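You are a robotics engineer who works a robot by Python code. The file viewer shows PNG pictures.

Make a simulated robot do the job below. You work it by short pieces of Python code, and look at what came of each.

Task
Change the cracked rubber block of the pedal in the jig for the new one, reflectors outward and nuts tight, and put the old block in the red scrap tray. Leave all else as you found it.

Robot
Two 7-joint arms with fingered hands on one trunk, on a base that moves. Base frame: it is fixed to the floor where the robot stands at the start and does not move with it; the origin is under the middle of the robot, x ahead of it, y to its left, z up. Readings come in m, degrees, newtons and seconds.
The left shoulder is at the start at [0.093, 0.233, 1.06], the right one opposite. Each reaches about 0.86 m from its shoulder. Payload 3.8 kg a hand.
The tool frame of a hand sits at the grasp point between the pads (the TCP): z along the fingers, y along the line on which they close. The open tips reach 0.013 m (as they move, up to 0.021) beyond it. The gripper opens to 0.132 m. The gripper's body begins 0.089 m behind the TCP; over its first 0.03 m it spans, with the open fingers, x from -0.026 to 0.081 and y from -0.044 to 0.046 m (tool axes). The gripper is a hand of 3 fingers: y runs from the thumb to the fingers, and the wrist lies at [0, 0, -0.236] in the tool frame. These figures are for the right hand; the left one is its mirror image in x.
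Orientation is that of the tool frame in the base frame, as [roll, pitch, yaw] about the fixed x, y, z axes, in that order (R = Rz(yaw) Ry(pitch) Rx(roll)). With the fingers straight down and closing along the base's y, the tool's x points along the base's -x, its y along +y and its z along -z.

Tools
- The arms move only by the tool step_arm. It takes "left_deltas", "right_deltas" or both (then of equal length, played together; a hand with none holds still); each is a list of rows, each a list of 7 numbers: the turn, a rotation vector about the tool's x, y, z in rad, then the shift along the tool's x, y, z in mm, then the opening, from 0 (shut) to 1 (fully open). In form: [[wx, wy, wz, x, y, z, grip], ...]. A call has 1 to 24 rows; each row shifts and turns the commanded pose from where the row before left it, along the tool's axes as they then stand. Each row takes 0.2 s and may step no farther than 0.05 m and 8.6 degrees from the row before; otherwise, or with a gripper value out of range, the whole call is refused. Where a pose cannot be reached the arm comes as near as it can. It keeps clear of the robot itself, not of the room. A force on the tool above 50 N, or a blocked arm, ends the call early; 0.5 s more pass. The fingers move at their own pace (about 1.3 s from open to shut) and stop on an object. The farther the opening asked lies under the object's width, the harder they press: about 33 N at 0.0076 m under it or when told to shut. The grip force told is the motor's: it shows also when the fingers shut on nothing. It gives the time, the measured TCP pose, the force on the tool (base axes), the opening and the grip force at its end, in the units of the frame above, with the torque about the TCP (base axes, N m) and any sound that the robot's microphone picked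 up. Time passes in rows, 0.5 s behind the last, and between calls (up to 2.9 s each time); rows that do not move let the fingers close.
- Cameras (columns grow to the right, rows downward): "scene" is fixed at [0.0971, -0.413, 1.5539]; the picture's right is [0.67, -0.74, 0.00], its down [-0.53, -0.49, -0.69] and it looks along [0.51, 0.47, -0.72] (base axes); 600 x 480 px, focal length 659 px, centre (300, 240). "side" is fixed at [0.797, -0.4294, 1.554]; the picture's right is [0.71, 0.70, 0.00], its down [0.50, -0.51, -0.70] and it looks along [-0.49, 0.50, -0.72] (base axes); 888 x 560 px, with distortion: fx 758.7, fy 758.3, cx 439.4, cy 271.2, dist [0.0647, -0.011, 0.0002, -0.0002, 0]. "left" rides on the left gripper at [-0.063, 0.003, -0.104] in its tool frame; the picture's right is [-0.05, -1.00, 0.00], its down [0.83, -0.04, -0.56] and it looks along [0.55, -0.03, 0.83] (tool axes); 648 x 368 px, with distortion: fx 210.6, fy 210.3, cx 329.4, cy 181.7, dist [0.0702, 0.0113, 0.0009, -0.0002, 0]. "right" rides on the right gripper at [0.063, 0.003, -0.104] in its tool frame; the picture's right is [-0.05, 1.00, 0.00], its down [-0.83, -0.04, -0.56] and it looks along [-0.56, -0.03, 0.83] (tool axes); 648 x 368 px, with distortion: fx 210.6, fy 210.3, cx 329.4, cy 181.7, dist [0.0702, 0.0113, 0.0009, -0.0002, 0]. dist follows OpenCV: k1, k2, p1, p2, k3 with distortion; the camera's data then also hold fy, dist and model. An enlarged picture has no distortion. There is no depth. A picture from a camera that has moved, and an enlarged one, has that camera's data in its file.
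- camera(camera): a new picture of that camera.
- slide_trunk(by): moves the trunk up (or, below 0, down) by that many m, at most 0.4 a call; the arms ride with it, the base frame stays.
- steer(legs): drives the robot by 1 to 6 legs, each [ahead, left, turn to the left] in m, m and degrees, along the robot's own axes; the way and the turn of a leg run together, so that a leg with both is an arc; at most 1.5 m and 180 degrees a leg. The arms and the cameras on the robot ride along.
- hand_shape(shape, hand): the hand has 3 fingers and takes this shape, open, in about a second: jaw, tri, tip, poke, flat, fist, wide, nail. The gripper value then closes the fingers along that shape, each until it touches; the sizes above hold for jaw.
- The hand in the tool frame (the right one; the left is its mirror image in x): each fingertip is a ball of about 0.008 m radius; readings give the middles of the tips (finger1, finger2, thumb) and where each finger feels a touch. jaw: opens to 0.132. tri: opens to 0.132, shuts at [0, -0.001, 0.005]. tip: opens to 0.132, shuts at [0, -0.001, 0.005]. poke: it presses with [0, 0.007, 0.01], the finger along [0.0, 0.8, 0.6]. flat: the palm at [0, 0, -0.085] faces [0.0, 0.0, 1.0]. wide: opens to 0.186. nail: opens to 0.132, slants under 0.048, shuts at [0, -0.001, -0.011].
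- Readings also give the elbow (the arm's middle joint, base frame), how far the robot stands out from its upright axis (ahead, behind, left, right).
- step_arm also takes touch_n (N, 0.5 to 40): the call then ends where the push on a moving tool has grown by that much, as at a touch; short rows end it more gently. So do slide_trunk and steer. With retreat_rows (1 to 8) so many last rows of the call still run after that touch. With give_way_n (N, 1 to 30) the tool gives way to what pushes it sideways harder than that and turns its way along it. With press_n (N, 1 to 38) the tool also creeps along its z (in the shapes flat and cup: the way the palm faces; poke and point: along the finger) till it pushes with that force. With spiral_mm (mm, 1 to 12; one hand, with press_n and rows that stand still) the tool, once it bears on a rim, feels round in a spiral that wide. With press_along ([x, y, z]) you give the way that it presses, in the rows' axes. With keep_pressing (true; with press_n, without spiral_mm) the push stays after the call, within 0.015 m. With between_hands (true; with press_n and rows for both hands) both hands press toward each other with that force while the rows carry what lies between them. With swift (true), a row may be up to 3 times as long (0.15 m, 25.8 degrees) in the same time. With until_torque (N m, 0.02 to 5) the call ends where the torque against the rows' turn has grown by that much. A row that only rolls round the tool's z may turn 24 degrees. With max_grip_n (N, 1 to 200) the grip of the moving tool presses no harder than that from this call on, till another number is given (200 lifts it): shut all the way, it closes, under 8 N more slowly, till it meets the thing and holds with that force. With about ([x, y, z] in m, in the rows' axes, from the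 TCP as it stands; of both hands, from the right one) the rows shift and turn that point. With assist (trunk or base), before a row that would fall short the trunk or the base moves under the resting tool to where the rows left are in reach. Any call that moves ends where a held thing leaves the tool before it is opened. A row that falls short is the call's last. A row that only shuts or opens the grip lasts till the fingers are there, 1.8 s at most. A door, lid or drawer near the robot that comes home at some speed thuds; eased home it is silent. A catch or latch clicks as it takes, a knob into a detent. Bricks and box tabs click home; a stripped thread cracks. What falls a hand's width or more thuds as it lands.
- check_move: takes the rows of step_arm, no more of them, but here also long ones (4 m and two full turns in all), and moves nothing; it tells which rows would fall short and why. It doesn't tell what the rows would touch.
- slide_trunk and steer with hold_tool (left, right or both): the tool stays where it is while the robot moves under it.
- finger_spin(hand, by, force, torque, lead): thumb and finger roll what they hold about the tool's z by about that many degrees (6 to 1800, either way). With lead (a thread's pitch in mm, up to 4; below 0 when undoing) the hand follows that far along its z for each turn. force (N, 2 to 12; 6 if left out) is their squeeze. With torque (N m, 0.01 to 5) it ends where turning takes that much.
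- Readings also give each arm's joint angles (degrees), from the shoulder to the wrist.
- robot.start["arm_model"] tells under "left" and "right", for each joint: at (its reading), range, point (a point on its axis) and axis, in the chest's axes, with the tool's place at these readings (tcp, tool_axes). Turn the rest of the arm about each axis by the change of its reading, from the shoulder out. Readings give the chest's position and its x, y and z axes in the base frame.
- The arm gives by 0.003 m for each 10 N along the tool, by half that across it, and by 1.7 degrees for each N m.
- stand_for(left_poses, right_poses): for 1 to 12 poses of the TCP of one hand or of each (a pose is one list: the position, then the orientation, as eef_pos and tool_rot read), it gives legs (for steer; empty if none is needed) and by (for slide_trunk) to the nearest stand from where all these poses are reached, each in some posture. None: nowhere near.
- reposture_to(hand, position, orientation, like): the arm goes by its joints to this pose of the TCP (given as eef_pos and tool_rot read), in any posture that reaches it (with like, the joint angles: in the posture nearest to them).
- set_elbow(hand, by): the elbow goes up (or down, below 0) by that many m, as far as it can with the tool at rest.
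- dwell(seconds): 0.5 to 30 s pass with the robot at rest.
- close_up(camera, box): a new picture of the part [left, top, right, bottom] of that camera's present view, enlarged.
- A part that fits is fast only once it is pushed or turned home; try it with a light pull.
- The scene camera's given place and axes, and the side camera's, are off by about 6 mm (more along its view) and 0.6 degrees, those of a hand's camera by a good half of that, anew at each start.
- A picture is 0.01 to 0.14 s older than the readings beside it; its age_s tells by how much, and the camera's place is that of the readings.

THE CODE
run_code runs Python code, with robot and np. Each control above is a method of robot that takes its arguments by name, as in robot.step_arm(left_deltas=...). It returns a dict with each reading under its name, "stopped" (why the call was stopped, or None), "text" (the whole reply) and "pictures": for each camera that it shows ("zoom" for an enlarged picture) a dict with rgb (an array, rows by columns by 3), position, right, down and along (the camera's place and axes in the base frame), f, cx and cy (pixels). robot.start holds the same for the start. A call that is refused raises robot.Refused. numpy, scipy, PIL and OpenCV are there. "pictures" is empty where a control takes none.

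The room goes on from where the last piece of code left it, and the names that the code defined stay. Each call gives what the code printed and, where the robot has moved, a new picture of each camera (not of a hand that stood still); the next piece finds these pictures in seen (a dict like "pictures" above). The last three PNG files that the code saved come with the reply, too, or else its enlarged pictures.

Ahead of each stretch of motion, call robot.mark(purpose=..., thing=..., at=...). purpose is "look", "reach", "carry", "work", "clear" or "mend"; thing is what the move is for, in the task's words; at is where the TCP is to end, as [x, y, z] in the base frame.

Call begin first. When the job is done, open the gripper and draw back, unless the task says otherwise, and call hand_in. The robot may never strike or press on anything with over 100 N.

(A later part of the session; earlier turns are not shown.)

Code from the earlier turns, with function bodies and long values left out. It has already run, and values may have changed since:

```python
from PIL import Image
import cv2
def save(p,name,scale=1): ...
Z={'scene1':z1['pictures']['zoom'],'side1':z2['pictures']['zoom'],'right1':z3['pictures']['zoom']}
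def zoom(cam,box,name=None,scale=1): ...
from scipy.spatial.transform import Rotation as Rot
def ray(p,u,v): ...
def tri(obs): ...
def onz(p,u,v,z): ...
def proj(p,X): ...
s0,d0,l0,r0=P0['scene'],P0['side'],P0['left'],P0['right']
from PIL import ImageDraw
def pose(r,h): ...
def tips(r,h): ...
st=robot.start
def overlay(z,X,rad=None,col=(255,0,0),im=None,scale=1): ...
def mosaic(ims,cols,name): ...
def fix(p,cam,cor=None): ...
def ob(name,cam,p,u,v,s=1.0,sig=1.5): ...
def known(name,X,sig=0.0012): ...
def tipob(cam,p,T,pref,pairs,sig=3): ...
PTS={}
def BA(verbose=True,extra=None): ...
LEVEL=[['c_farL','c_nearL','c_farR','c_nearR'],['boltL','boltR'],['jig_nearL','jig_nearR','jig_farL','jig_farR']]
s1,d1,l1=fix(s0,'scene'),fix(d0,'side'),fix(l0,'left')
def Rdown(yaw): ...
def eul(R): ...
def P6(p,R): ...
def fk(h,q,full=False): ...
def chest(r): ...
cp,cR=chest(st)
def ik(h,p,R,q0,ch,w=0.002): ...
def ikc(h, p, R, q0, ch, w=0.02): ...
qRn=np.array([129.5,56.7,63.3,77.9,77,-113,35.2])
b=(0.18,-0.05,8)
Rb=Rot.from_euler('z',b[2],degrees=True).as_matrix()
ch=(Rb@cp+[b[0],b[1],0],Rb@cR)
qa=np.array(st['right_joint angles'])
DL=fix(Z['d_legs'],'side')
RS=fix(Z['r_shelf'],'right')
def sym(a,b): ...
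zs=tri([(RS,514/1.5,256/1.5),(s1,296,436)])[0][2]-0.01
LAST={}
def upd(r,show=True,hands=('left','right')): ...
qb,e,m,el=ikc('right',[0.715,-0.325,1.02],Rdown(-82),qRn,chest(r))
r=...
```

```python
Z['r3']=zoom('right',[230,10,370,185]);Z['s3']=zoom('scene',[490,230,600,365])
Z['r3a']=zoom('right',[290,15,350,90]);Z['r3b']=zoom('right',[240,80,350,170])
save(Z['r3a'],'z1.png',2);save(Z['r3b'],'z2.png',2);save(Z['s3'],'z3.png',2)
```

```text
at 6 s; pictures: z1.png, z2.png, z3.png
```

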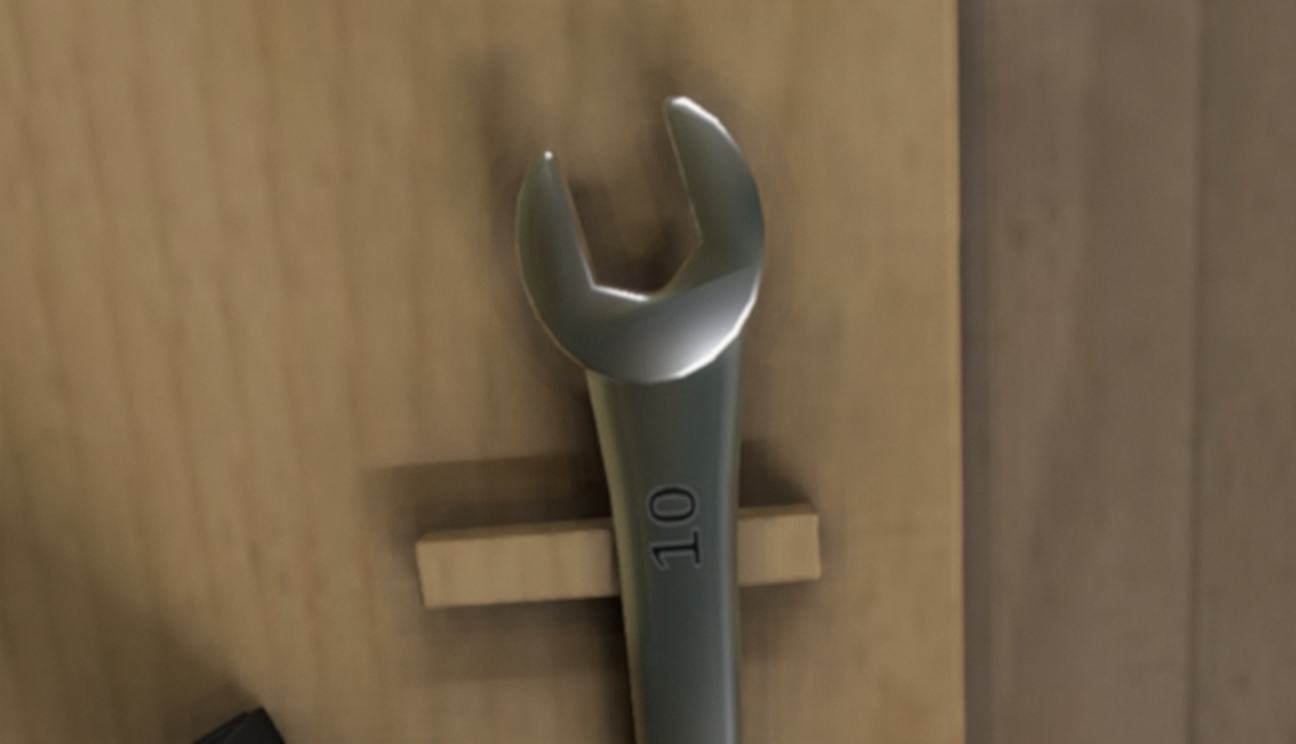

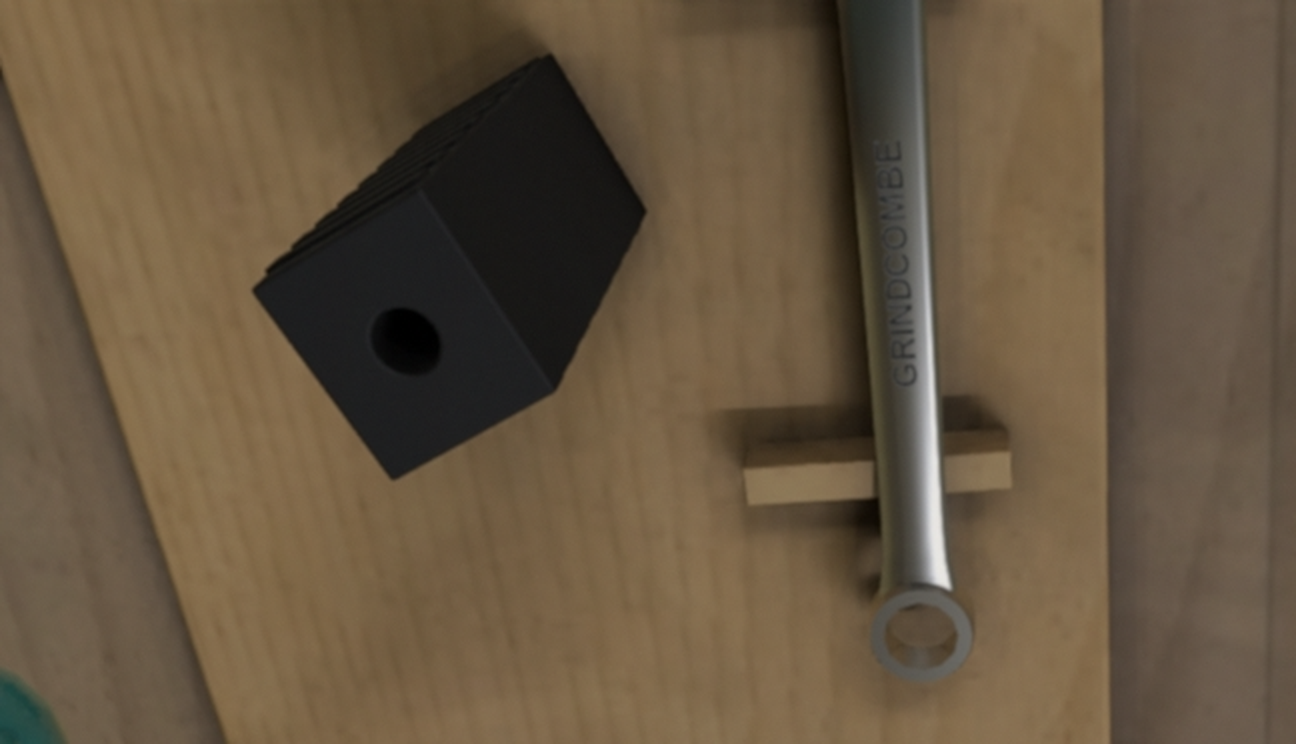

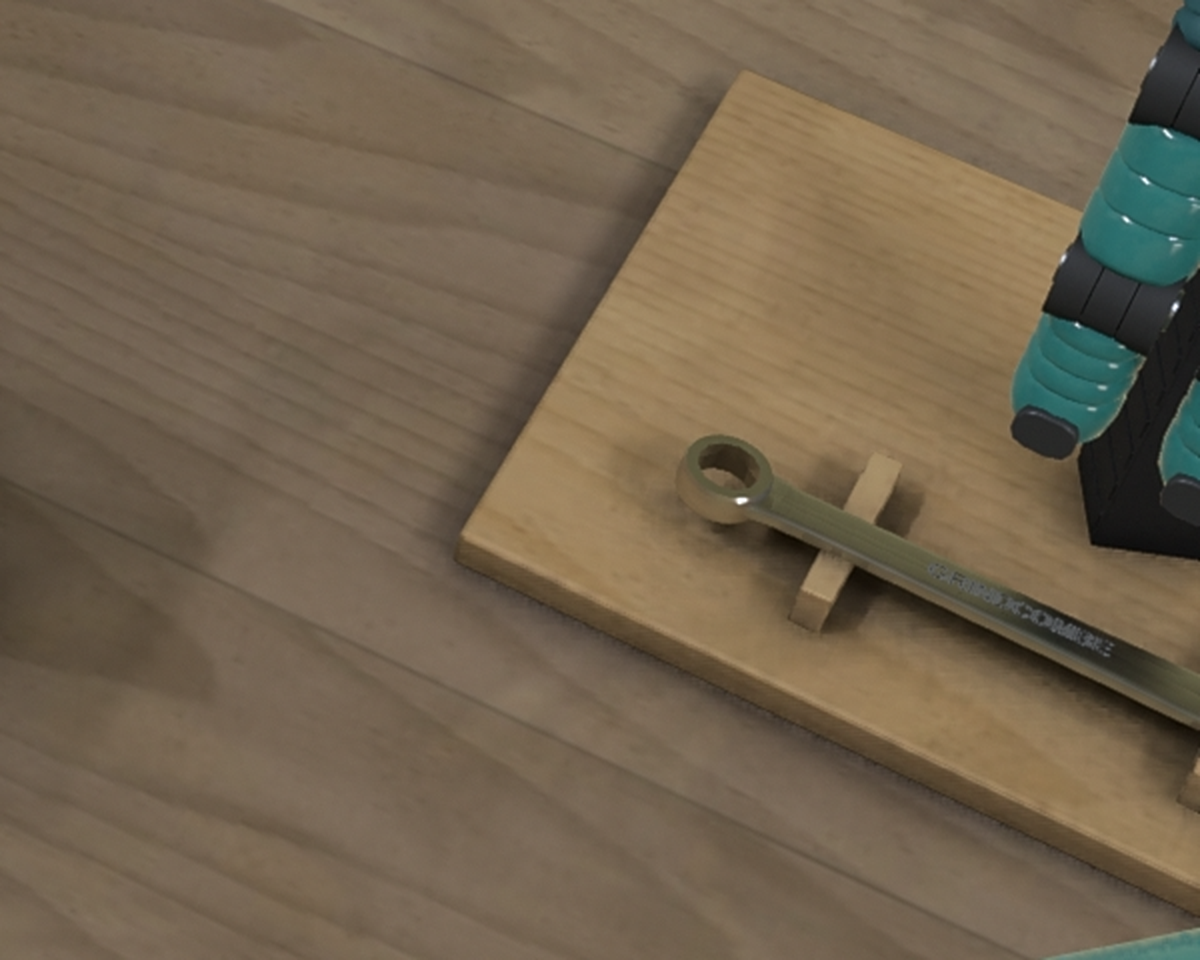

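```python
for n,(u,v) in {'ring':(921,634),'blk_t1':(556,387),'blk_t2':(393,479),'blk_t3':(421,188),'blk_t4':(253,290),'blk_hole':(406,341),'blk_b1':(647,211),'blk_b3':(550,54),'barL_n1':(1011,487),'barL_n2':(1010,451),'barL_f1':(749,505),'barL_f2':(745,468),'G':(904,379),'E':(889,150)}.items(): ob(n,'right',Z['r3b'],u,v,2,1.5)
for n,(u,v) in {'ring':(729,467),'blk_b1':(1093,545),'barL_n1':(801,589),'barL_n2':(829,601),'barL_f1':(874,452),'barL_f2':(902,461),'G':(937,572),'E':(1104,649),'board_nl':(461,537),'board_fl':(744,71)}.items(): ob(n,'scene',Z['s3'],u,v,2,1.5)
for n,(u,v) in {'ring':(914,191),'blk_t1':(660,591),'blk_t2':(722,633),'blk_t3':(570,626),'blk_t4':(633,666),'blk_hole':(646,631),'blk_b1':(667,261),'blk_b3':(588,296),'board_nl':(1060,15),'board_fl':(1128,405),'ten':(465,240),'jaw1':(316,247),'jaw2':(346,279)}.items(): ob(n,'right',Z['right2'],u,v,2,1.5)
for n,(u,v) in {'barL_n1':(487,233),'barL_n2':(418,240),'barL_f1':(571,523),'barL_f2':(508,531),'G':(295,416)}.items(): ob(n,'right',Z['ring'],u,v,2,4)
for n,(u,v) in {'ten':(674,527),'jaw1':(675,100),'jaw2':(548,154)}.items(): ob(n,'right',Z['r3a'],u,v,2,3)
ob('board_nl','right',seen['right'],350,174);ob('board_fl','right',seen['right'],250,179.5)
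ob('jig_nearR','right',seen['right'],447,220.5);ob('jig_farR','right',seen['right'],380,220.5);ob('jig_farL','right',seen['right'],378.5,271.5)
ob('jig_nearR','scene',seen['scene'],384,348);ob('jig_farR','scene',seen['scene'],421,291)
ob('board_fl','left',seen['left'],0,0) if False else None
ob('board_nl','left',seen['left'],606,157);ob('tc','left',seen['left'],239,257.5);ob('jig_nearL','left',seen['left'],417.5,237)
LEVEL+=[['blk_t1','blk_t2','blk_t3','blk_t4','blk_hole'],['board_nl','board_fl','blk_b1','blk_b3'],['barL_n1','barL_n2','barL_f1','barL_f2']]
BA()
for n,x in PTS.items(): print(n,x)
```

```text
res jig_nearR right [ 4.1504 -0.5051]
  res jig_farR right [1.2251 3.2335]
scene [-2.288  -4.792  -9.2982] [-0.0199 -0.1407 -0.8904]
side [2.5266 0.139  2.5074] [-0.3958  0.6796  0.1584]
left [ 2.1117 -0.111  -4.5577] [-0.0006  0.2302 -0.0767]
right [-2.7312  1.7843 -2.3264] [0.2291 0.0719 0.0163]
TL0 [0.5665 0.2255 1.0421]
TL1 [0.5433 0.2259 1.0417]
TL2 [0.5557 0.0768 1.0425]
TR0 [ 0.3784 -0.2145  1.0436]
TR1 [ 0.4019 -0.2149  1.0433]
TR2 [ 0.3899 -0.3627  1.0439]
b_nearR [ 0.5493 -0.1415  0.9122]
boltL [ 0.549  -0.0655  0.999 ]
boltR [ 0.5599 -0.1266  0.999 ]
c_farL [ 0.5614 -0.0502  0.9897]
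c_farR [ 0.577  -0.1364  0.9897]
c_nearL [ 0.5318 -0.0557  0.9897]
c_nearR [ 0.5475 -0.1416  0.9894]
cap [ 0.5545 -0.0961  0.9981]
jig_farL [ 0.5966 -0.0237  0.8775]
jig_farR [ 0.6194 -0.1497  0.8775]
jig_nearL [ 0.4898 -0.0427  0.8775]
jig_nearR [ 0.5136 -0.1688  0.8775]
tc [0.3537 0.3026 0.8578]
E [ 0.7262 -0.3352  0.8809]
G [ 0.7216 -0.3045  0.8808]
barL_f1 [ 0.7433 -0.2816  0.8768]
barL_f2 [ 0.7442 -0.2871  0.8768]
barL_n1 [ 0.7042 -0.2878  0.8767]
barL_n2 [ 0.705  -0.2933  0.8767]
blk_b1 [ 0.7599 -0.3209  0.8675]
blk_b3 [ 0.773  -0.3404  0.8675]
blk_hole [ 0.7755 -0.3247  0.9417]
blk_t1 [ 0.7599 -0.321   0.9417]
blk_t2 [ 0.778  -0.309   0.9417]
blk_t3 [ 0.7728 -0.3404  0.9417]
blk_t4 [ 0.7909 -0.3286  0.9417]
board_fl [ 0.826  -0.2103  0.8675]
board_nl [ 0.6792 -0.233   0.8674]
jaw1 [ 0.7325 -0.3966  0.8799]
jaw2 [ 0.7435 -0.3916  0.8806]
ring [ 0.7159 -0.2648  0.8821]
ten [ 0.7301 -0.363   0.881 ]
at 6 s; pictures: none, as the robot has not moved
```

```python
from scipy.spatial.transform import Slerp
CMD={'left':pose(LAST,'left'),'right':(np.array([0.715,-0.325,1.02]),Rdown(-82))}
GR={'left':1.0,'right':1.0}
def rows_for(h,way,start=None):
    # way: list of (p,R,grip) one per row
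    p,R=CMD[h] if start is None else start;out=[]
    for p2,R2,g in way:
        w=Rot.from_matrix(R.T@R2).as_rotvec();d=R.T@(np.array(p2)-p)*1000
        out.append([float(x) for x in list(w)+list(d)+[g]]);p,R=np.array(p2),R2
    return out
def seg(a,b,g,n=None,step=0.035,ang=7.0,ease=False,g0=None):
    (p0,R0),(p1,R1)=a,b;p0=np.array(p0,float);p1=np.array(p1,float)
    rv=Rot.from_matrix(R0.T@R1).as_rotvec()
    if n is None: n=max(1,int(np.ceil(max(np.linalg.norm(p1-p0)/step,np.degrees(np.linalg.norm(rv))/ang)*(1.25 if ease else 1)-1e-9)))
    out=[]
    for i in range(1,n+1):
        s=i/n
        if ease: s=0.5*s+0.5*(3*s*s-2*s**3)
        out.append((p0+(p1-p0)*s,R0@Rot.from_rotvec(rv*s).as_matrix(),g if g0 is None else g0+(g-g0)*i/n))
    return out
def go(left=None,right=None,show=True,**kw):
    W={'left':left,'right':right};n=max(len(w) for w in W.values() if w)
    args={}
    for h,w in W.items():
        if w:
            w=list(w)+[w[-1]]*(n-len(w));W[h]=w;args[h+'_deltas']=rows_for(h,w)
    r=robot.step_arm(**args,**kw)
    upd(r,show,[h for h in W if W[h]])
    for h,w in W.items():
        if w:
            GR[h]=w[-1][2]
            if r['stopped'] is None and not any(k in kw for k in('press_n','give_way_n')): CMD[h]=(np.array(w[-1][0]),w[-1][1])
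            else: CMD[h]=pose(r,h)
            if show:
                p,R=pose(r,h);print('   err mm',np.round((p-w[-1][0])*1000,1),'deg',np.round(np.degrees(Rot.from_matrix(R@w[-1][1].T).as_rotvec()),1),'tips',r[h+'_fingertips'])
    return r
ring0=PTS['ring'].copy();ax0=np.array([np.cos(np.radians(-81.8)),np.sin(np.radians(-81.8)),0])
gs=ring0+0.070*ax0;print(gs)
print(robot.check_move(right_deltas=[[0,0,0.5,50,0,0,1]])['text'])
tgt=(np.array([gs[0],gs[1],0.972]),Rdown(-81.8))
r=go(right=seg(CMD['right'],tgt,0.17,n=4))
print(r['text'])
```

```text
[ 0.7259 -0.3341  0.8821]
every row is in reach
right fingertips at the last pose, as now bent (base frame): [[0.648, -0.36, 1.015], [0.657, -0.337, 1.015], [0.792, -0.401, 1.016]]
t 7.7 stopped: None
  right [0.7268, -0.3344, 0.9709] [179.8, 0.0, -81.8] F [1.1, 0.0, -0.8] M [0.04, -0.02, 0.03] w 0.0776 gf 0.0 q [130.6, 86.7, -86.7, 92.0, 108.2, -97.0, -148.9]
   right joints allow a turn about the tool's z of [320.0, -20.0]
   err mm [ 0.9 -0.3 -1.1] deg [-0.   0.2  0. ] tips [[0.0121, 0.0416, 0.006], [-0.0125, 0.0409, 0.0054], [0.0005, -0.05, 0.003]]
t: 7.7
left_eef_pos: [0.7079, 0.1594, 1.047]
left_tool_rot: [180.0, 0.0, -174.8]
left_ft_force: [-0.6, 0.0, -0.7]
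left_moment: [0.0, -0.01, -0.03]
left_gripper_width: 0.1317
left_finger_force: 0.0
left_shape: jaw
left_fingertips: [[-0.012, 0.0738, 0.0048], [0.012, 0.0741, 0.0057], [-0.0008, -0.0748, 0.0041]]
left_joint angles: [129.2, 56.7, -63.4, 78.0, -77.0, 112.8, -35.2]
left_elbow: [0.509, 0.3476, 1.1602]
right_eef_pos: [0.7268, -0.3344, 0.9709]
right_tool_rot: [179.8, 0.0, -81.8]
right_ft_force: [1.1, 0.0, -0.8]
right_moment: [0.04, -0.02, 0.03]
right_gripper_width: 0.0776
right_finger_force: 0.0
right_shape: jaw
right_fingertips: [[0.0121, 0.0416, 0.006], [-0.0125, 0.0409, 0.0054], [0.0005, -0.05, 0.003]]
right_joint angles: [130.6, 86.7, -86.7, 92.0, 108.2, -97.0, -148.9]
right_elbow: [0.4806, -0.4977, 1.1645]
right joints allow a turn about the tool's z of: [320.0, -20.0]
trunk travel left (down, up): [-0.35, 0.132]
robot x, y, heading: [0.17, -0.0431, 5.3]
stands out: [0.642, 0.28, 0.43, 0.557]
chest position: [0.2148, -0.0357, 1.0506]
chest axes: [[0.8714, 0.0797, -0.484], [-0.091, 0.9958, 0.0], [0.482, 0.044, 0.8751]]
at 8 s; pictures: scene, right, side
```

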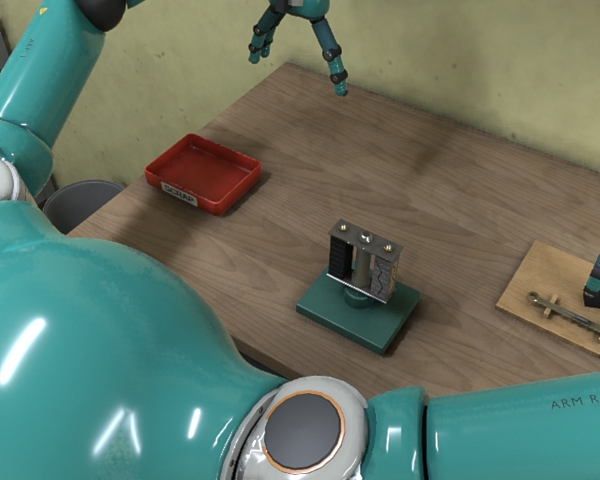

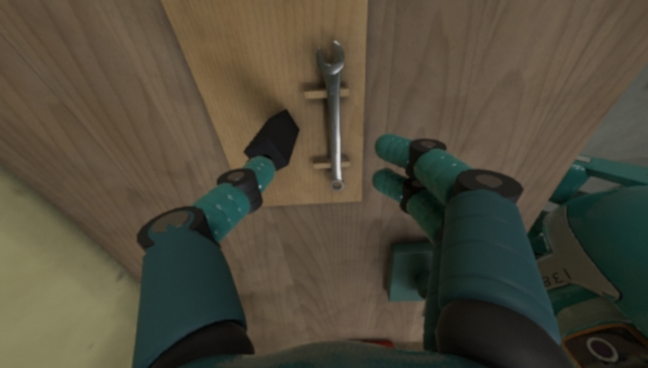

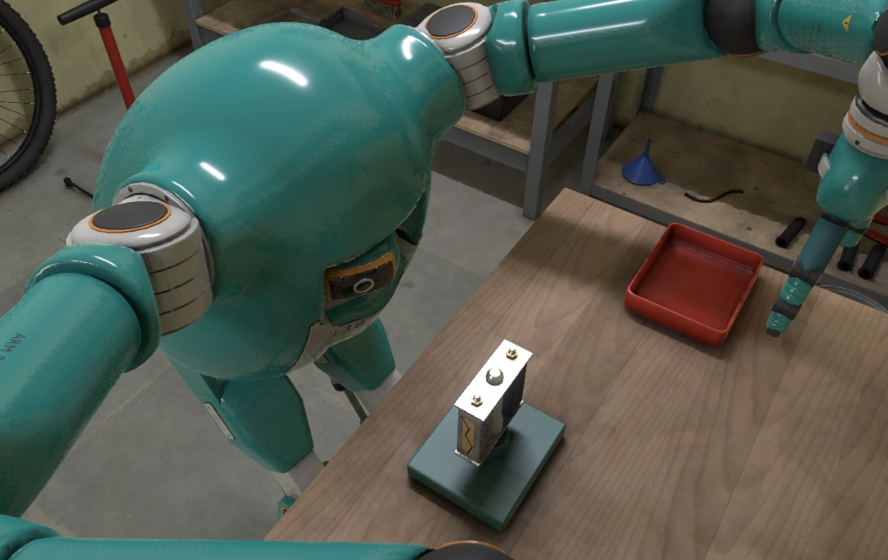

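```python
r=robot.camera(camera='right');print(r['text']);pr=r['pictures']['right'];save(pr,'z1.png',2)
r2=robot.camera(camera='scene');save(r2['pictures']['scene'],'z2.png',1.5)
```

```text
taken
at 8 s; pictures: z1.png, z2.png
```

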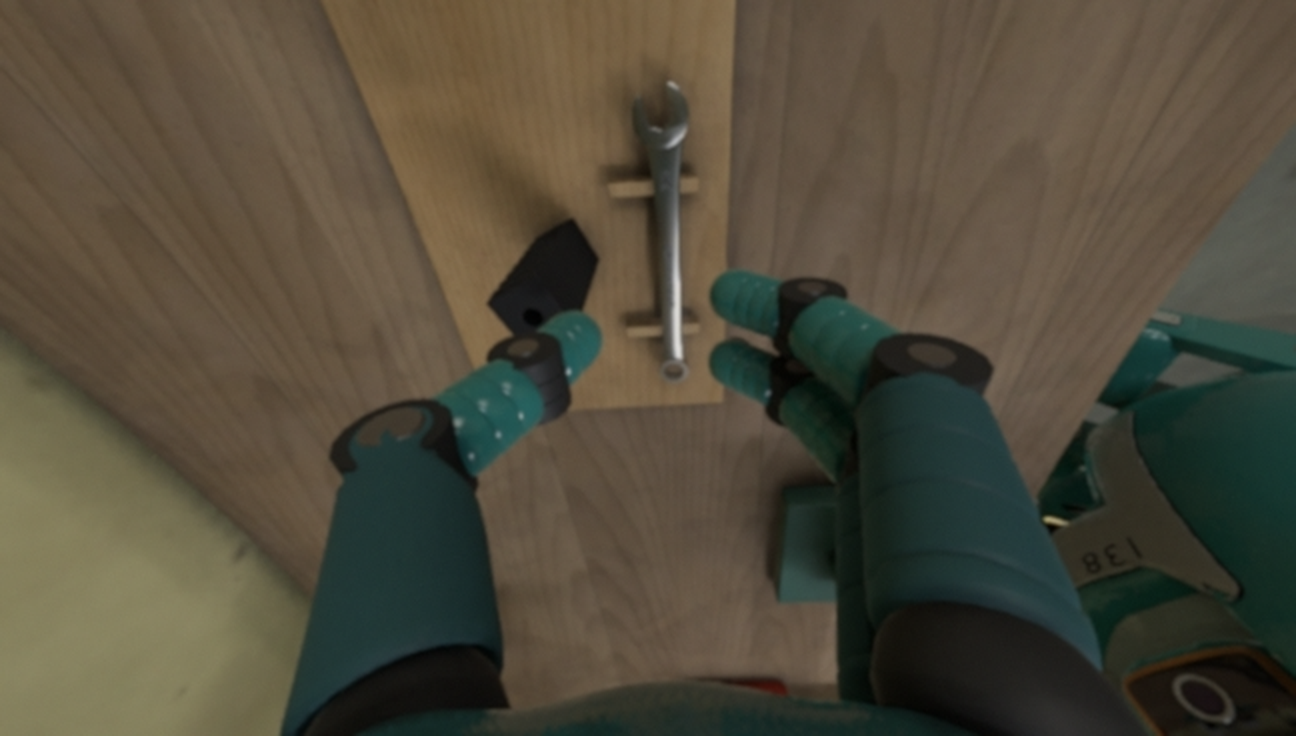

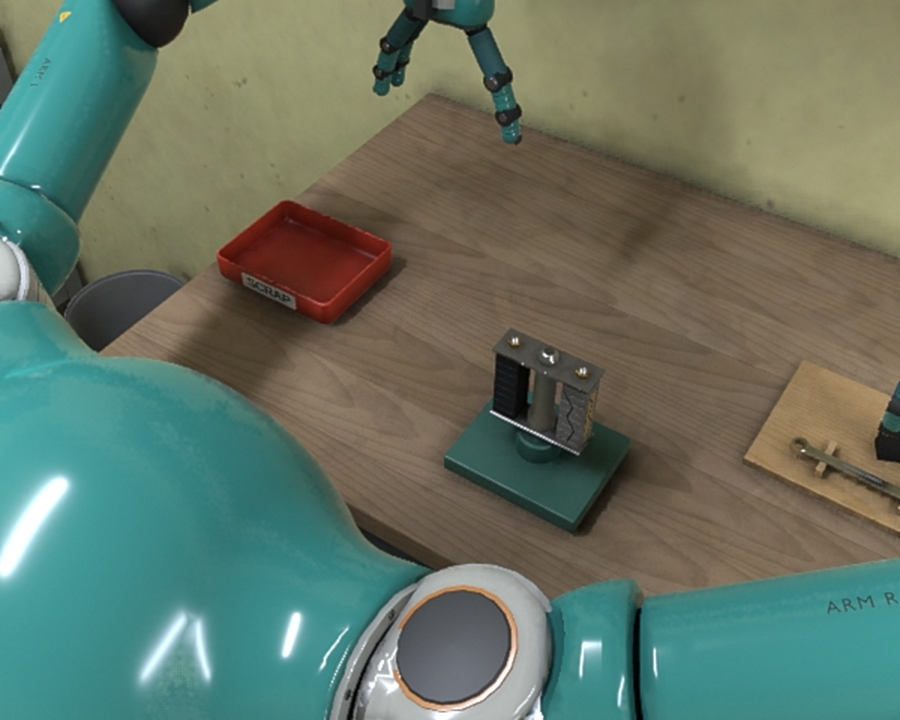

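```python
r=robot.camera(camera='right');pr2=r['pictures']['right'];save(pr2,'z1.png',2)
def totool(pic,cam,u,v,xplane,P=None):
    p,R=pose(LAST,cam) if P is None else P
    o,d=ray(fix(pic,cam),u,v);o=R.T@(o-p);d=R.T@d
    return o+d*(xplane-o[0])/d[0]
for n,(u,v,xp) in {'thumb PIP':(390,428,.0105),'thumb DIP':(523,347,.0095),'thumb tip':(572,340,0),'f PIP':(932,353,.0225),'f DIP':(812,288,.0215),'f tip':(738,297,.012)}.items():
    print(n,totool(pr,'right',u/2,v/2,xp)*1000)
P00=pose(st,'right')
for n,(u,v,xp) in {'thumb PIP':(177,219,.0105),'thumb DIP':(190,179,.0095),'f PIP':(515,185,.0225),'f DIP':(488,146,.0215)}.items():
    print('open',n,totool(r0,'right',u,v,xp,P00)*1000)
```

```text
thumb PIP [ 10.5    -54.9368 -45.1028]
thumb DIP [  9.5    -38.0857 -14.9924]
thumb tip [  0.     -30.4205   4.0613]
f PIP [ 22.5     43.5768 -45.6735]
f DIP [ 21.5     33.4217 -14.3581]
f tip [12.     19.435   3.2252]
open thumb PIP [ 10.5    -58.6346 -48.2421]
open thumb DIP [  9.5    -70.7808 -18.5654]
open f PIP [ 22.5     54.3663 -52.1744]
open f DIP [ 21.5     64.8877 -22.4075]
at 8 s; pictures: z1.png
```

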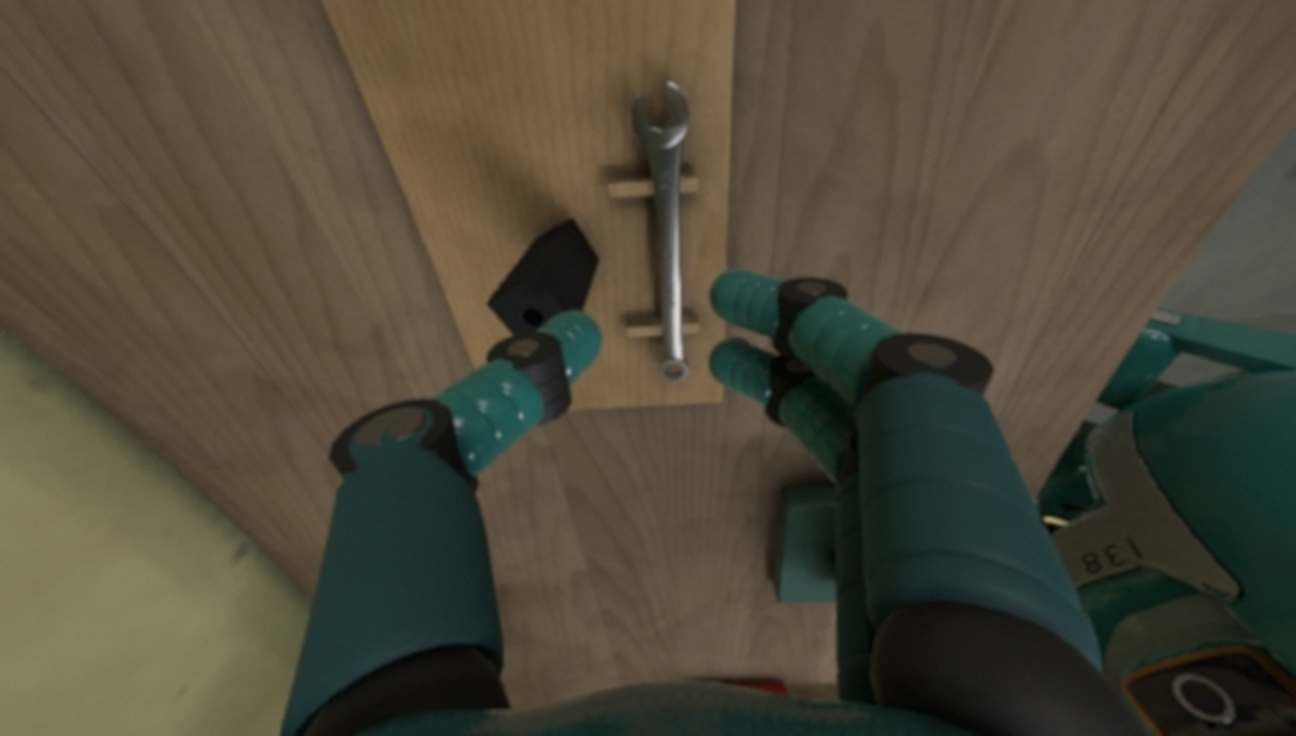

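```python
Z['r4a']=zoom('right',[295,30,365,110]);save(Z['r4a'],'z1.png',2)
bx0=np.array([-ax0[1],ax0[0],0])
def rectify(pic,cam,O,ea,eb,z,ar,br,s=12):
    q=fix(pic,cam)
    A,B=np.meshgrid(np.arange(ar[0],ar[1],1/s),np.arange(br[1],br[0],-1/s))
    X=O[None,:]+A.reshape(-1,1)/1000*ea+B.reshape(-1,1)/1000*eb
    if z is not None: X[:,2]=z
    uv=proj(q,X).astype(np.float32)
    return cv2.remap(pic['rgb'],uv[:,0].reshape(A.shape)-0.5,uv[:,1].reshape(A.shape)-0.5,cv2.INTER_CUBIC)
def grid(img,ar,br,s,step=5,col=(255,255,0)):
    im=Image.fromarray(img);d=ImageDraw.Draw(im)
    for a in np.arange(np.ceil(ar[0]/step)*step,ar[1],step):
        for b in np.arange(np.ceil(br[0]/step)*step,br[1],step):
            u,v=(a-ar[0])*s,(br[1]-b)*s;d.line([u-3,v,u+3,v],fill=col);d.line([u,v-3,u,v+3],fill=col)
        d.text(((a-ar[0])*s+2,2),'%g'%a,fill=col)
    for b in np.arange(np.ceil(br[0]/step)*step,br[1],step): d.text((2,(br[1]-b)*s-10),'%g'%b,fill=col)
    return im
ar,br=(80,145),(-30,32)
i1=grid(rectify(Z['r4a'],'right',ring0,ax0,bx0,0.8805,ar,br,12),ar,br,12)
i2=grid(rectify(Z['r3a'],'right',ring0,ax0,bx0,0.8805,ar,br,12),ar,br,12)
mosaic([i1,i2],2,'z2.png')
print(robot.check_move(right_deltas=[[0,0,0,0,0,0,0.17]])['text'])
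```

```text
every row is in reach
right fingertips at the last pose, as now bent (base frame): [[0.708, -0.349, 0.966], [0.704, -0.325, 0.966], [0.752, -0.33, 0.967]]
at 8 s; pictures: scene, right, side, z1.png, z2.png
```

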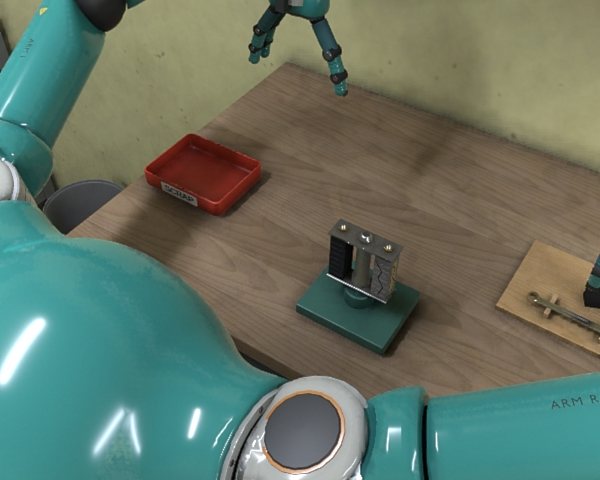

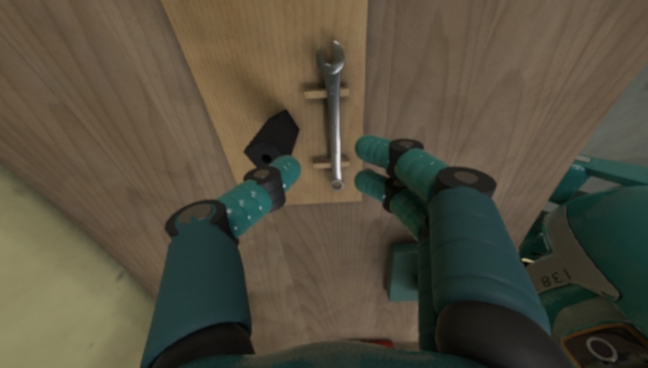

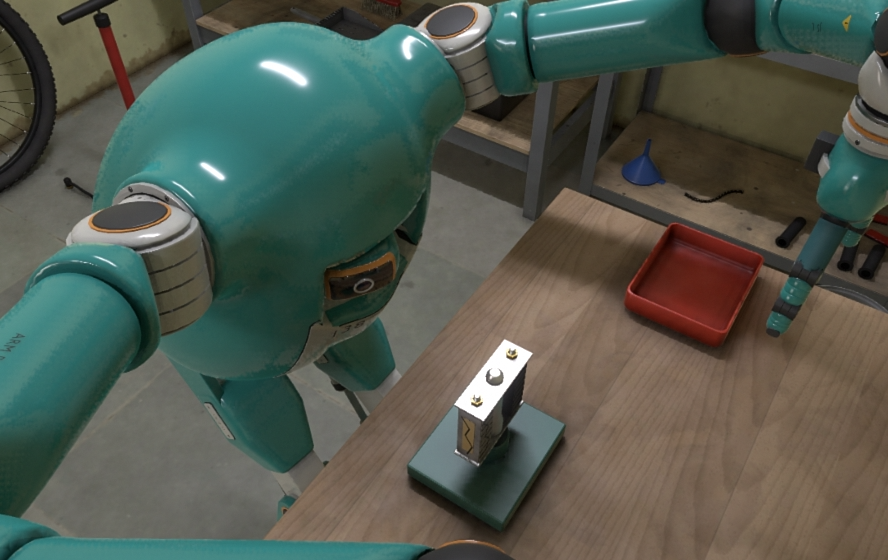

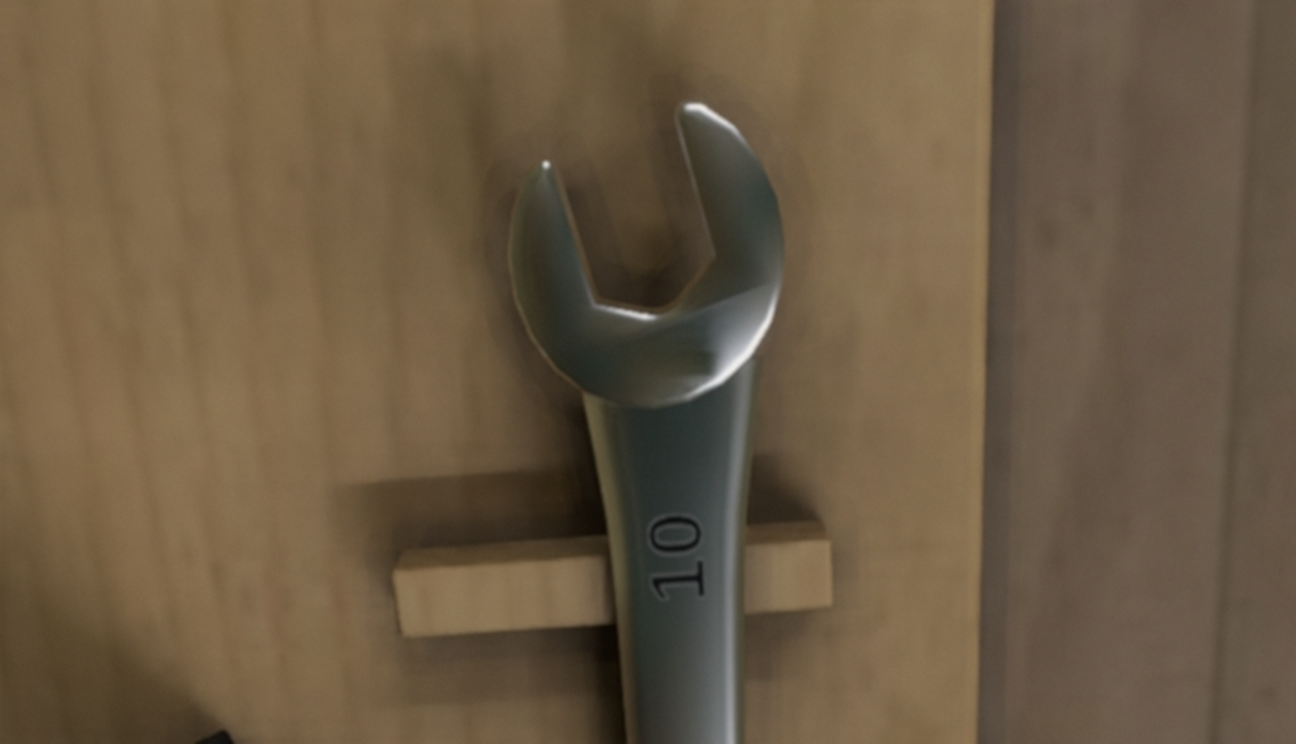

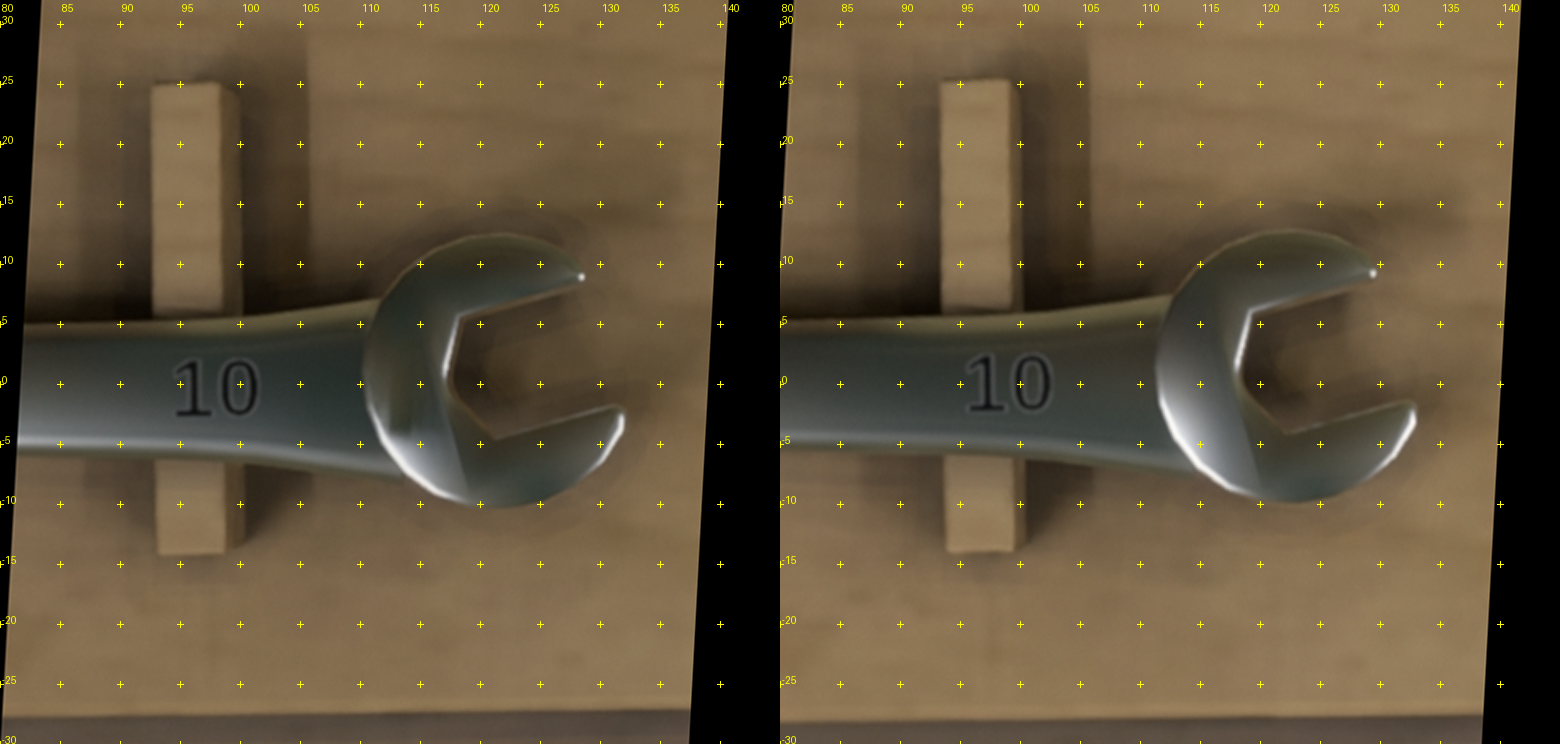

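```python
gs=ring0+0.1195*ax0+0.0008*bx0;gs[2]=0.8836
Rg=Rdown(-82.8)
robot.mark(purpose='reach',thing='spanner',at=[float(x) for x in gs])
a=(gs+[0,0,0.045],Rg);b=(gs+[0,0,0.012],Rg)
r=go(right=seg(CMD['right'],a,0.17,n=3)+seg(a,b,0.17,n=3))
r=go(right=seg(b,(gs,Rg),0.17,n=3),touch_n=3)
Z['r5']=zoom('right',[270,110,410,230]);save(Z['r5'],'z1.png',2)
```

```text
t 10.1 stopped: None
  right [0.7338, -0.3841, 0.8953] [179.9, 0.0, -82.8] F [0.8, -0.1, -0.3] M [0.0, -0.01, -0.02] w 0.022 gf 0.2 q [120.5, 90.7, -88.1, 92.2, 104.5, -87.6, -154.8]
   right joints allow a turn about the tool's z of [330.0, -10.0]
   err mm [ 0.1 -1.1 -0.3] deg [-0.   0.1 -0. ] tips [[0.0117, 0.0199, 0.0049], [-0.0124, 0.0192, 0.0047], [-0.0005, -0.0215, 0.0036]]
t 11.2 stopped: None
  right [0.735, -0.3832, 0.8843] [179.9, 0.0, -82.8] F [-0.1, 0.7, 1.1] M [-0.01, -0.03, -0.01] w 0.022 gf 0.0 q [121.9, 90.5, -91.8, 92.4, 104.8, -85.2, -155.0]
   right_touch [None, [-0.0106, 0.0172, 0.013], [0.0006, -0.0232, 0.0152]]
   right joints allow a turn about the tool's z of [330.0, -10.0]
   err mm [ 1.3 -0.2  0.7] deg [-0.   0.1 -0. ] tips [[0.0117, 0.0199, 0.0049], [-0.0124, 0.0192, 0.0047], [0.0001, -0.0204, 0.0031]]
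at 11 s; pictures: scene, right, side, z1.png
```

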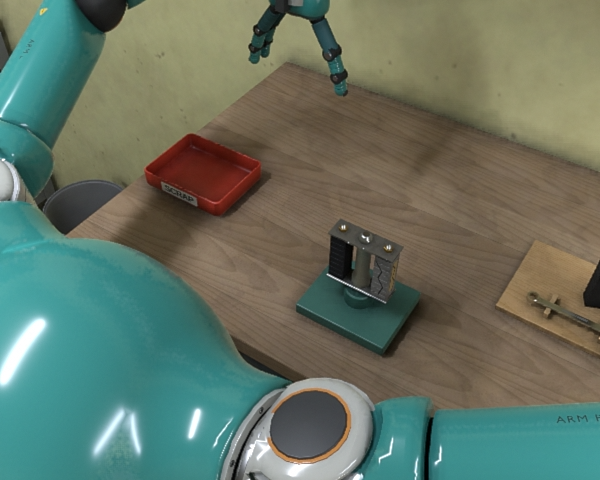

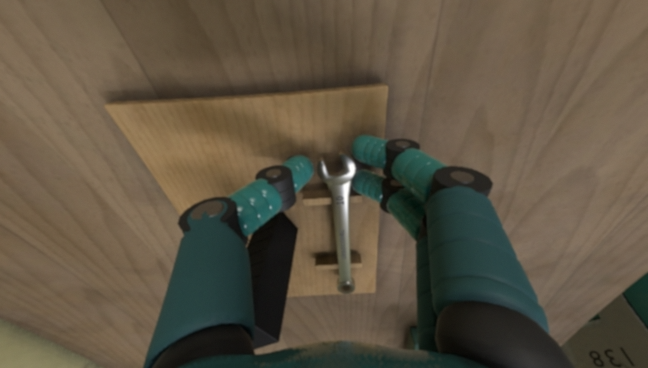

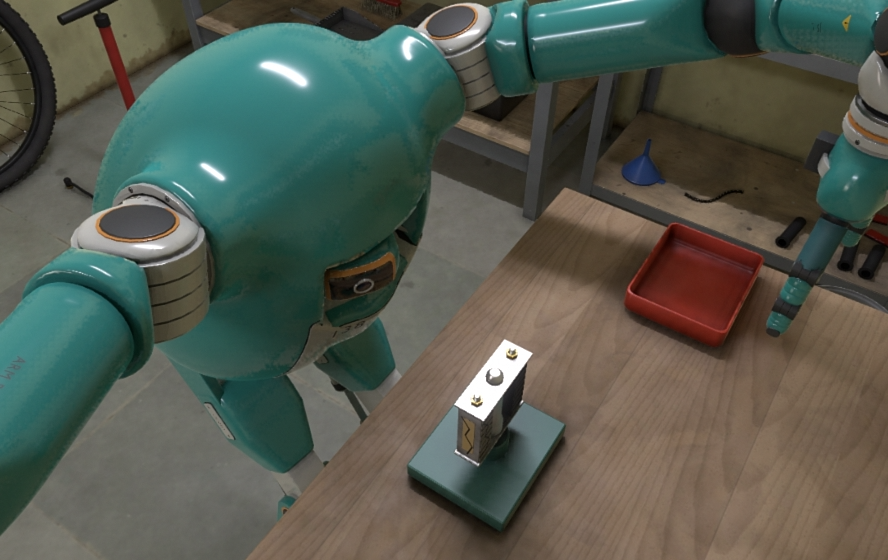

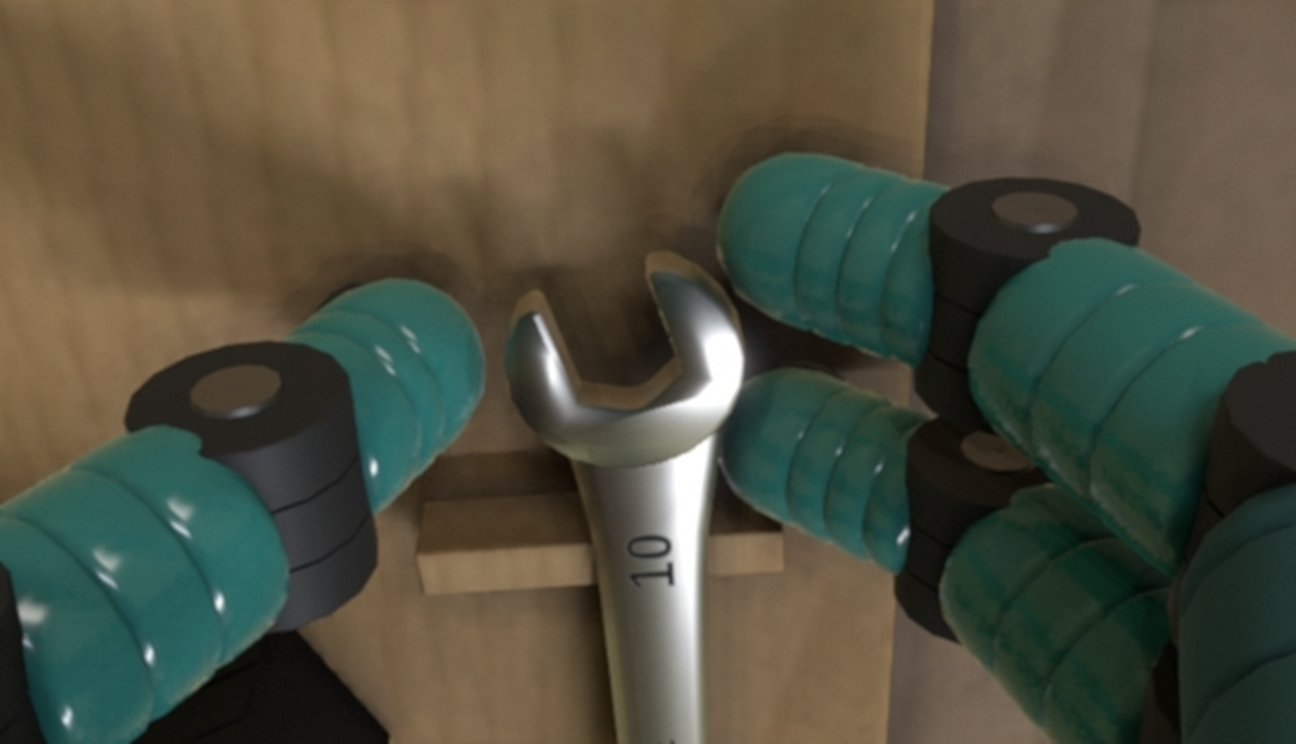

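```python
T=tips(LAST,'right')
for i,(u,v) in enumerate([(802,236),(796,444),(405,358)]):
    known('TRb%d'%i,T[i],0.0006);ob('TRb%d'%i,'right',Z['r5'],u,v,2,2)
for n,(u,v) in {'ten':(650,561),'jaw1':(662,275),'jaw2':(537,318),'barR_f1':(426,593),'barR_n1':(782,570)}.items(): ob(n,'right',Z['r5'],u,v,2,2)
for n,(u,v) in {'ten':(677,557),'jaw1':(690,106),'jaw2':(546,164),'barR_f1':(403,638),'barR_n1':(832,604)}.items(): ob(n,'right',Z['r4a'],u,v,2,3)
for n,(u,v) in {'barR_f1':(425,607),'barR_n1':(821,578)}.items(): ob(n,'right',Z['r3a'],u,v,2,3)
ob('ring','right',seen['right'],346,287,1,0.8)
LEVEL[-1]+=['barR_f1','barR_n1']
BA()
for n in ['boltL','boltR','c_farL','board_nl','barR_f1','ten','jaw1','jaw2','ring','blk_hole','TRb0','TRb1','TRb2']: print(n,PTS[n])
print(T)
```

```text
res jig_nearR right [ 3.3051 -1.243 ]
scene [-2.006  -4.2353 -7.728 ] [ 0.0851 -0.1352 -1.0013]
side [ 1.9892 -0.2236  3.9196] [-0.3949  0.7492  0.0842]
left [ 1.8645  0.0713 -5.108 ] [-0.0367  0.379  -0.0124]
right [-3.1359  3.0898 -2.1316] [0.1145 0.3186 0.251 ]
boltL [ 0.5493 -0.0656  1.0003]
boltR [ 0.5601 -0.1265  1.0003]
c_farL [ 0.5616 -0.0502  0.991 ]
board_nl [ 0.6785 -0.2327  0.871 ]
barR_f1 [ 0.7526 -0.3517  0.88  ]
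ten [ 0.7287 -0.3615  0.8842]
jaw1 [ 0.7309 -0.3945  0.8836]
jaw2 [ 0.742  -0.3896  0.8842]
ring [ 0.7148 -0.2644  0.8853]
blk_hole [ 0.7741 -0.3241  0.9446]
TRb0 [ 0.7175 -0.3971  0.8794]
TRb1 [ 0.7144 -0.3737  0.8794]
TRb2 [ 0.7546 -0.3817  0.8806]
[[ 0.7167 -0.3973  0.8794]
 [ 0.7144 -0.3733  0.8796]
 [ 0.7552 -0.3807  0.8812]]
at 11 s; pictures: none, as the robot has not moved
```

```python
g2=CMD['right'][0]+[0,0,0.0021]-0.0006*ax0
r=go(right=[(g2,Rg,0.17),(g2,Rg,0.0),(g2,Rg,0.0)],max_grip_n=10)
Z['r6']=zoom('right',[270,110,410,300]);save(Z['r6'],'z1.png',2)
```

```text
t 12.5 stopped: None
  right [0.733, -0.3825, 0.8856] [179.9, 0.0, -82.8] F [-0.3, 1.0, -0.3] M [-0.02, -0.03, 0.02] w 0.0155 gf 9.6 q [122.0, 90.5, -91.6, 92.6, 104.9, -85.5, -154.8]
   left_mean force [-0.35, -0.06, -0.34]
   right_mean force [-0.16, 0.07, 0.12]
   right_touch [[0.0083, 0.01, 0.0048], [-0.0113, 0.0097, 0.0056], [-0.0001, -0.0095, 0.004]]
   right joints allow a turn about the tool's z of [330.0, -10.0]
   err mm [-0.6 -0.1 -0.1] deg [-0.   0.1 -0. ] tips [[0.012, 0.0144, 0.005], [-0.0113, 0.0157, 0.0059], [-0.0004, -0.0169, 0.0041]]
at 13 s; pictures: scene, right, side, z1.png
```

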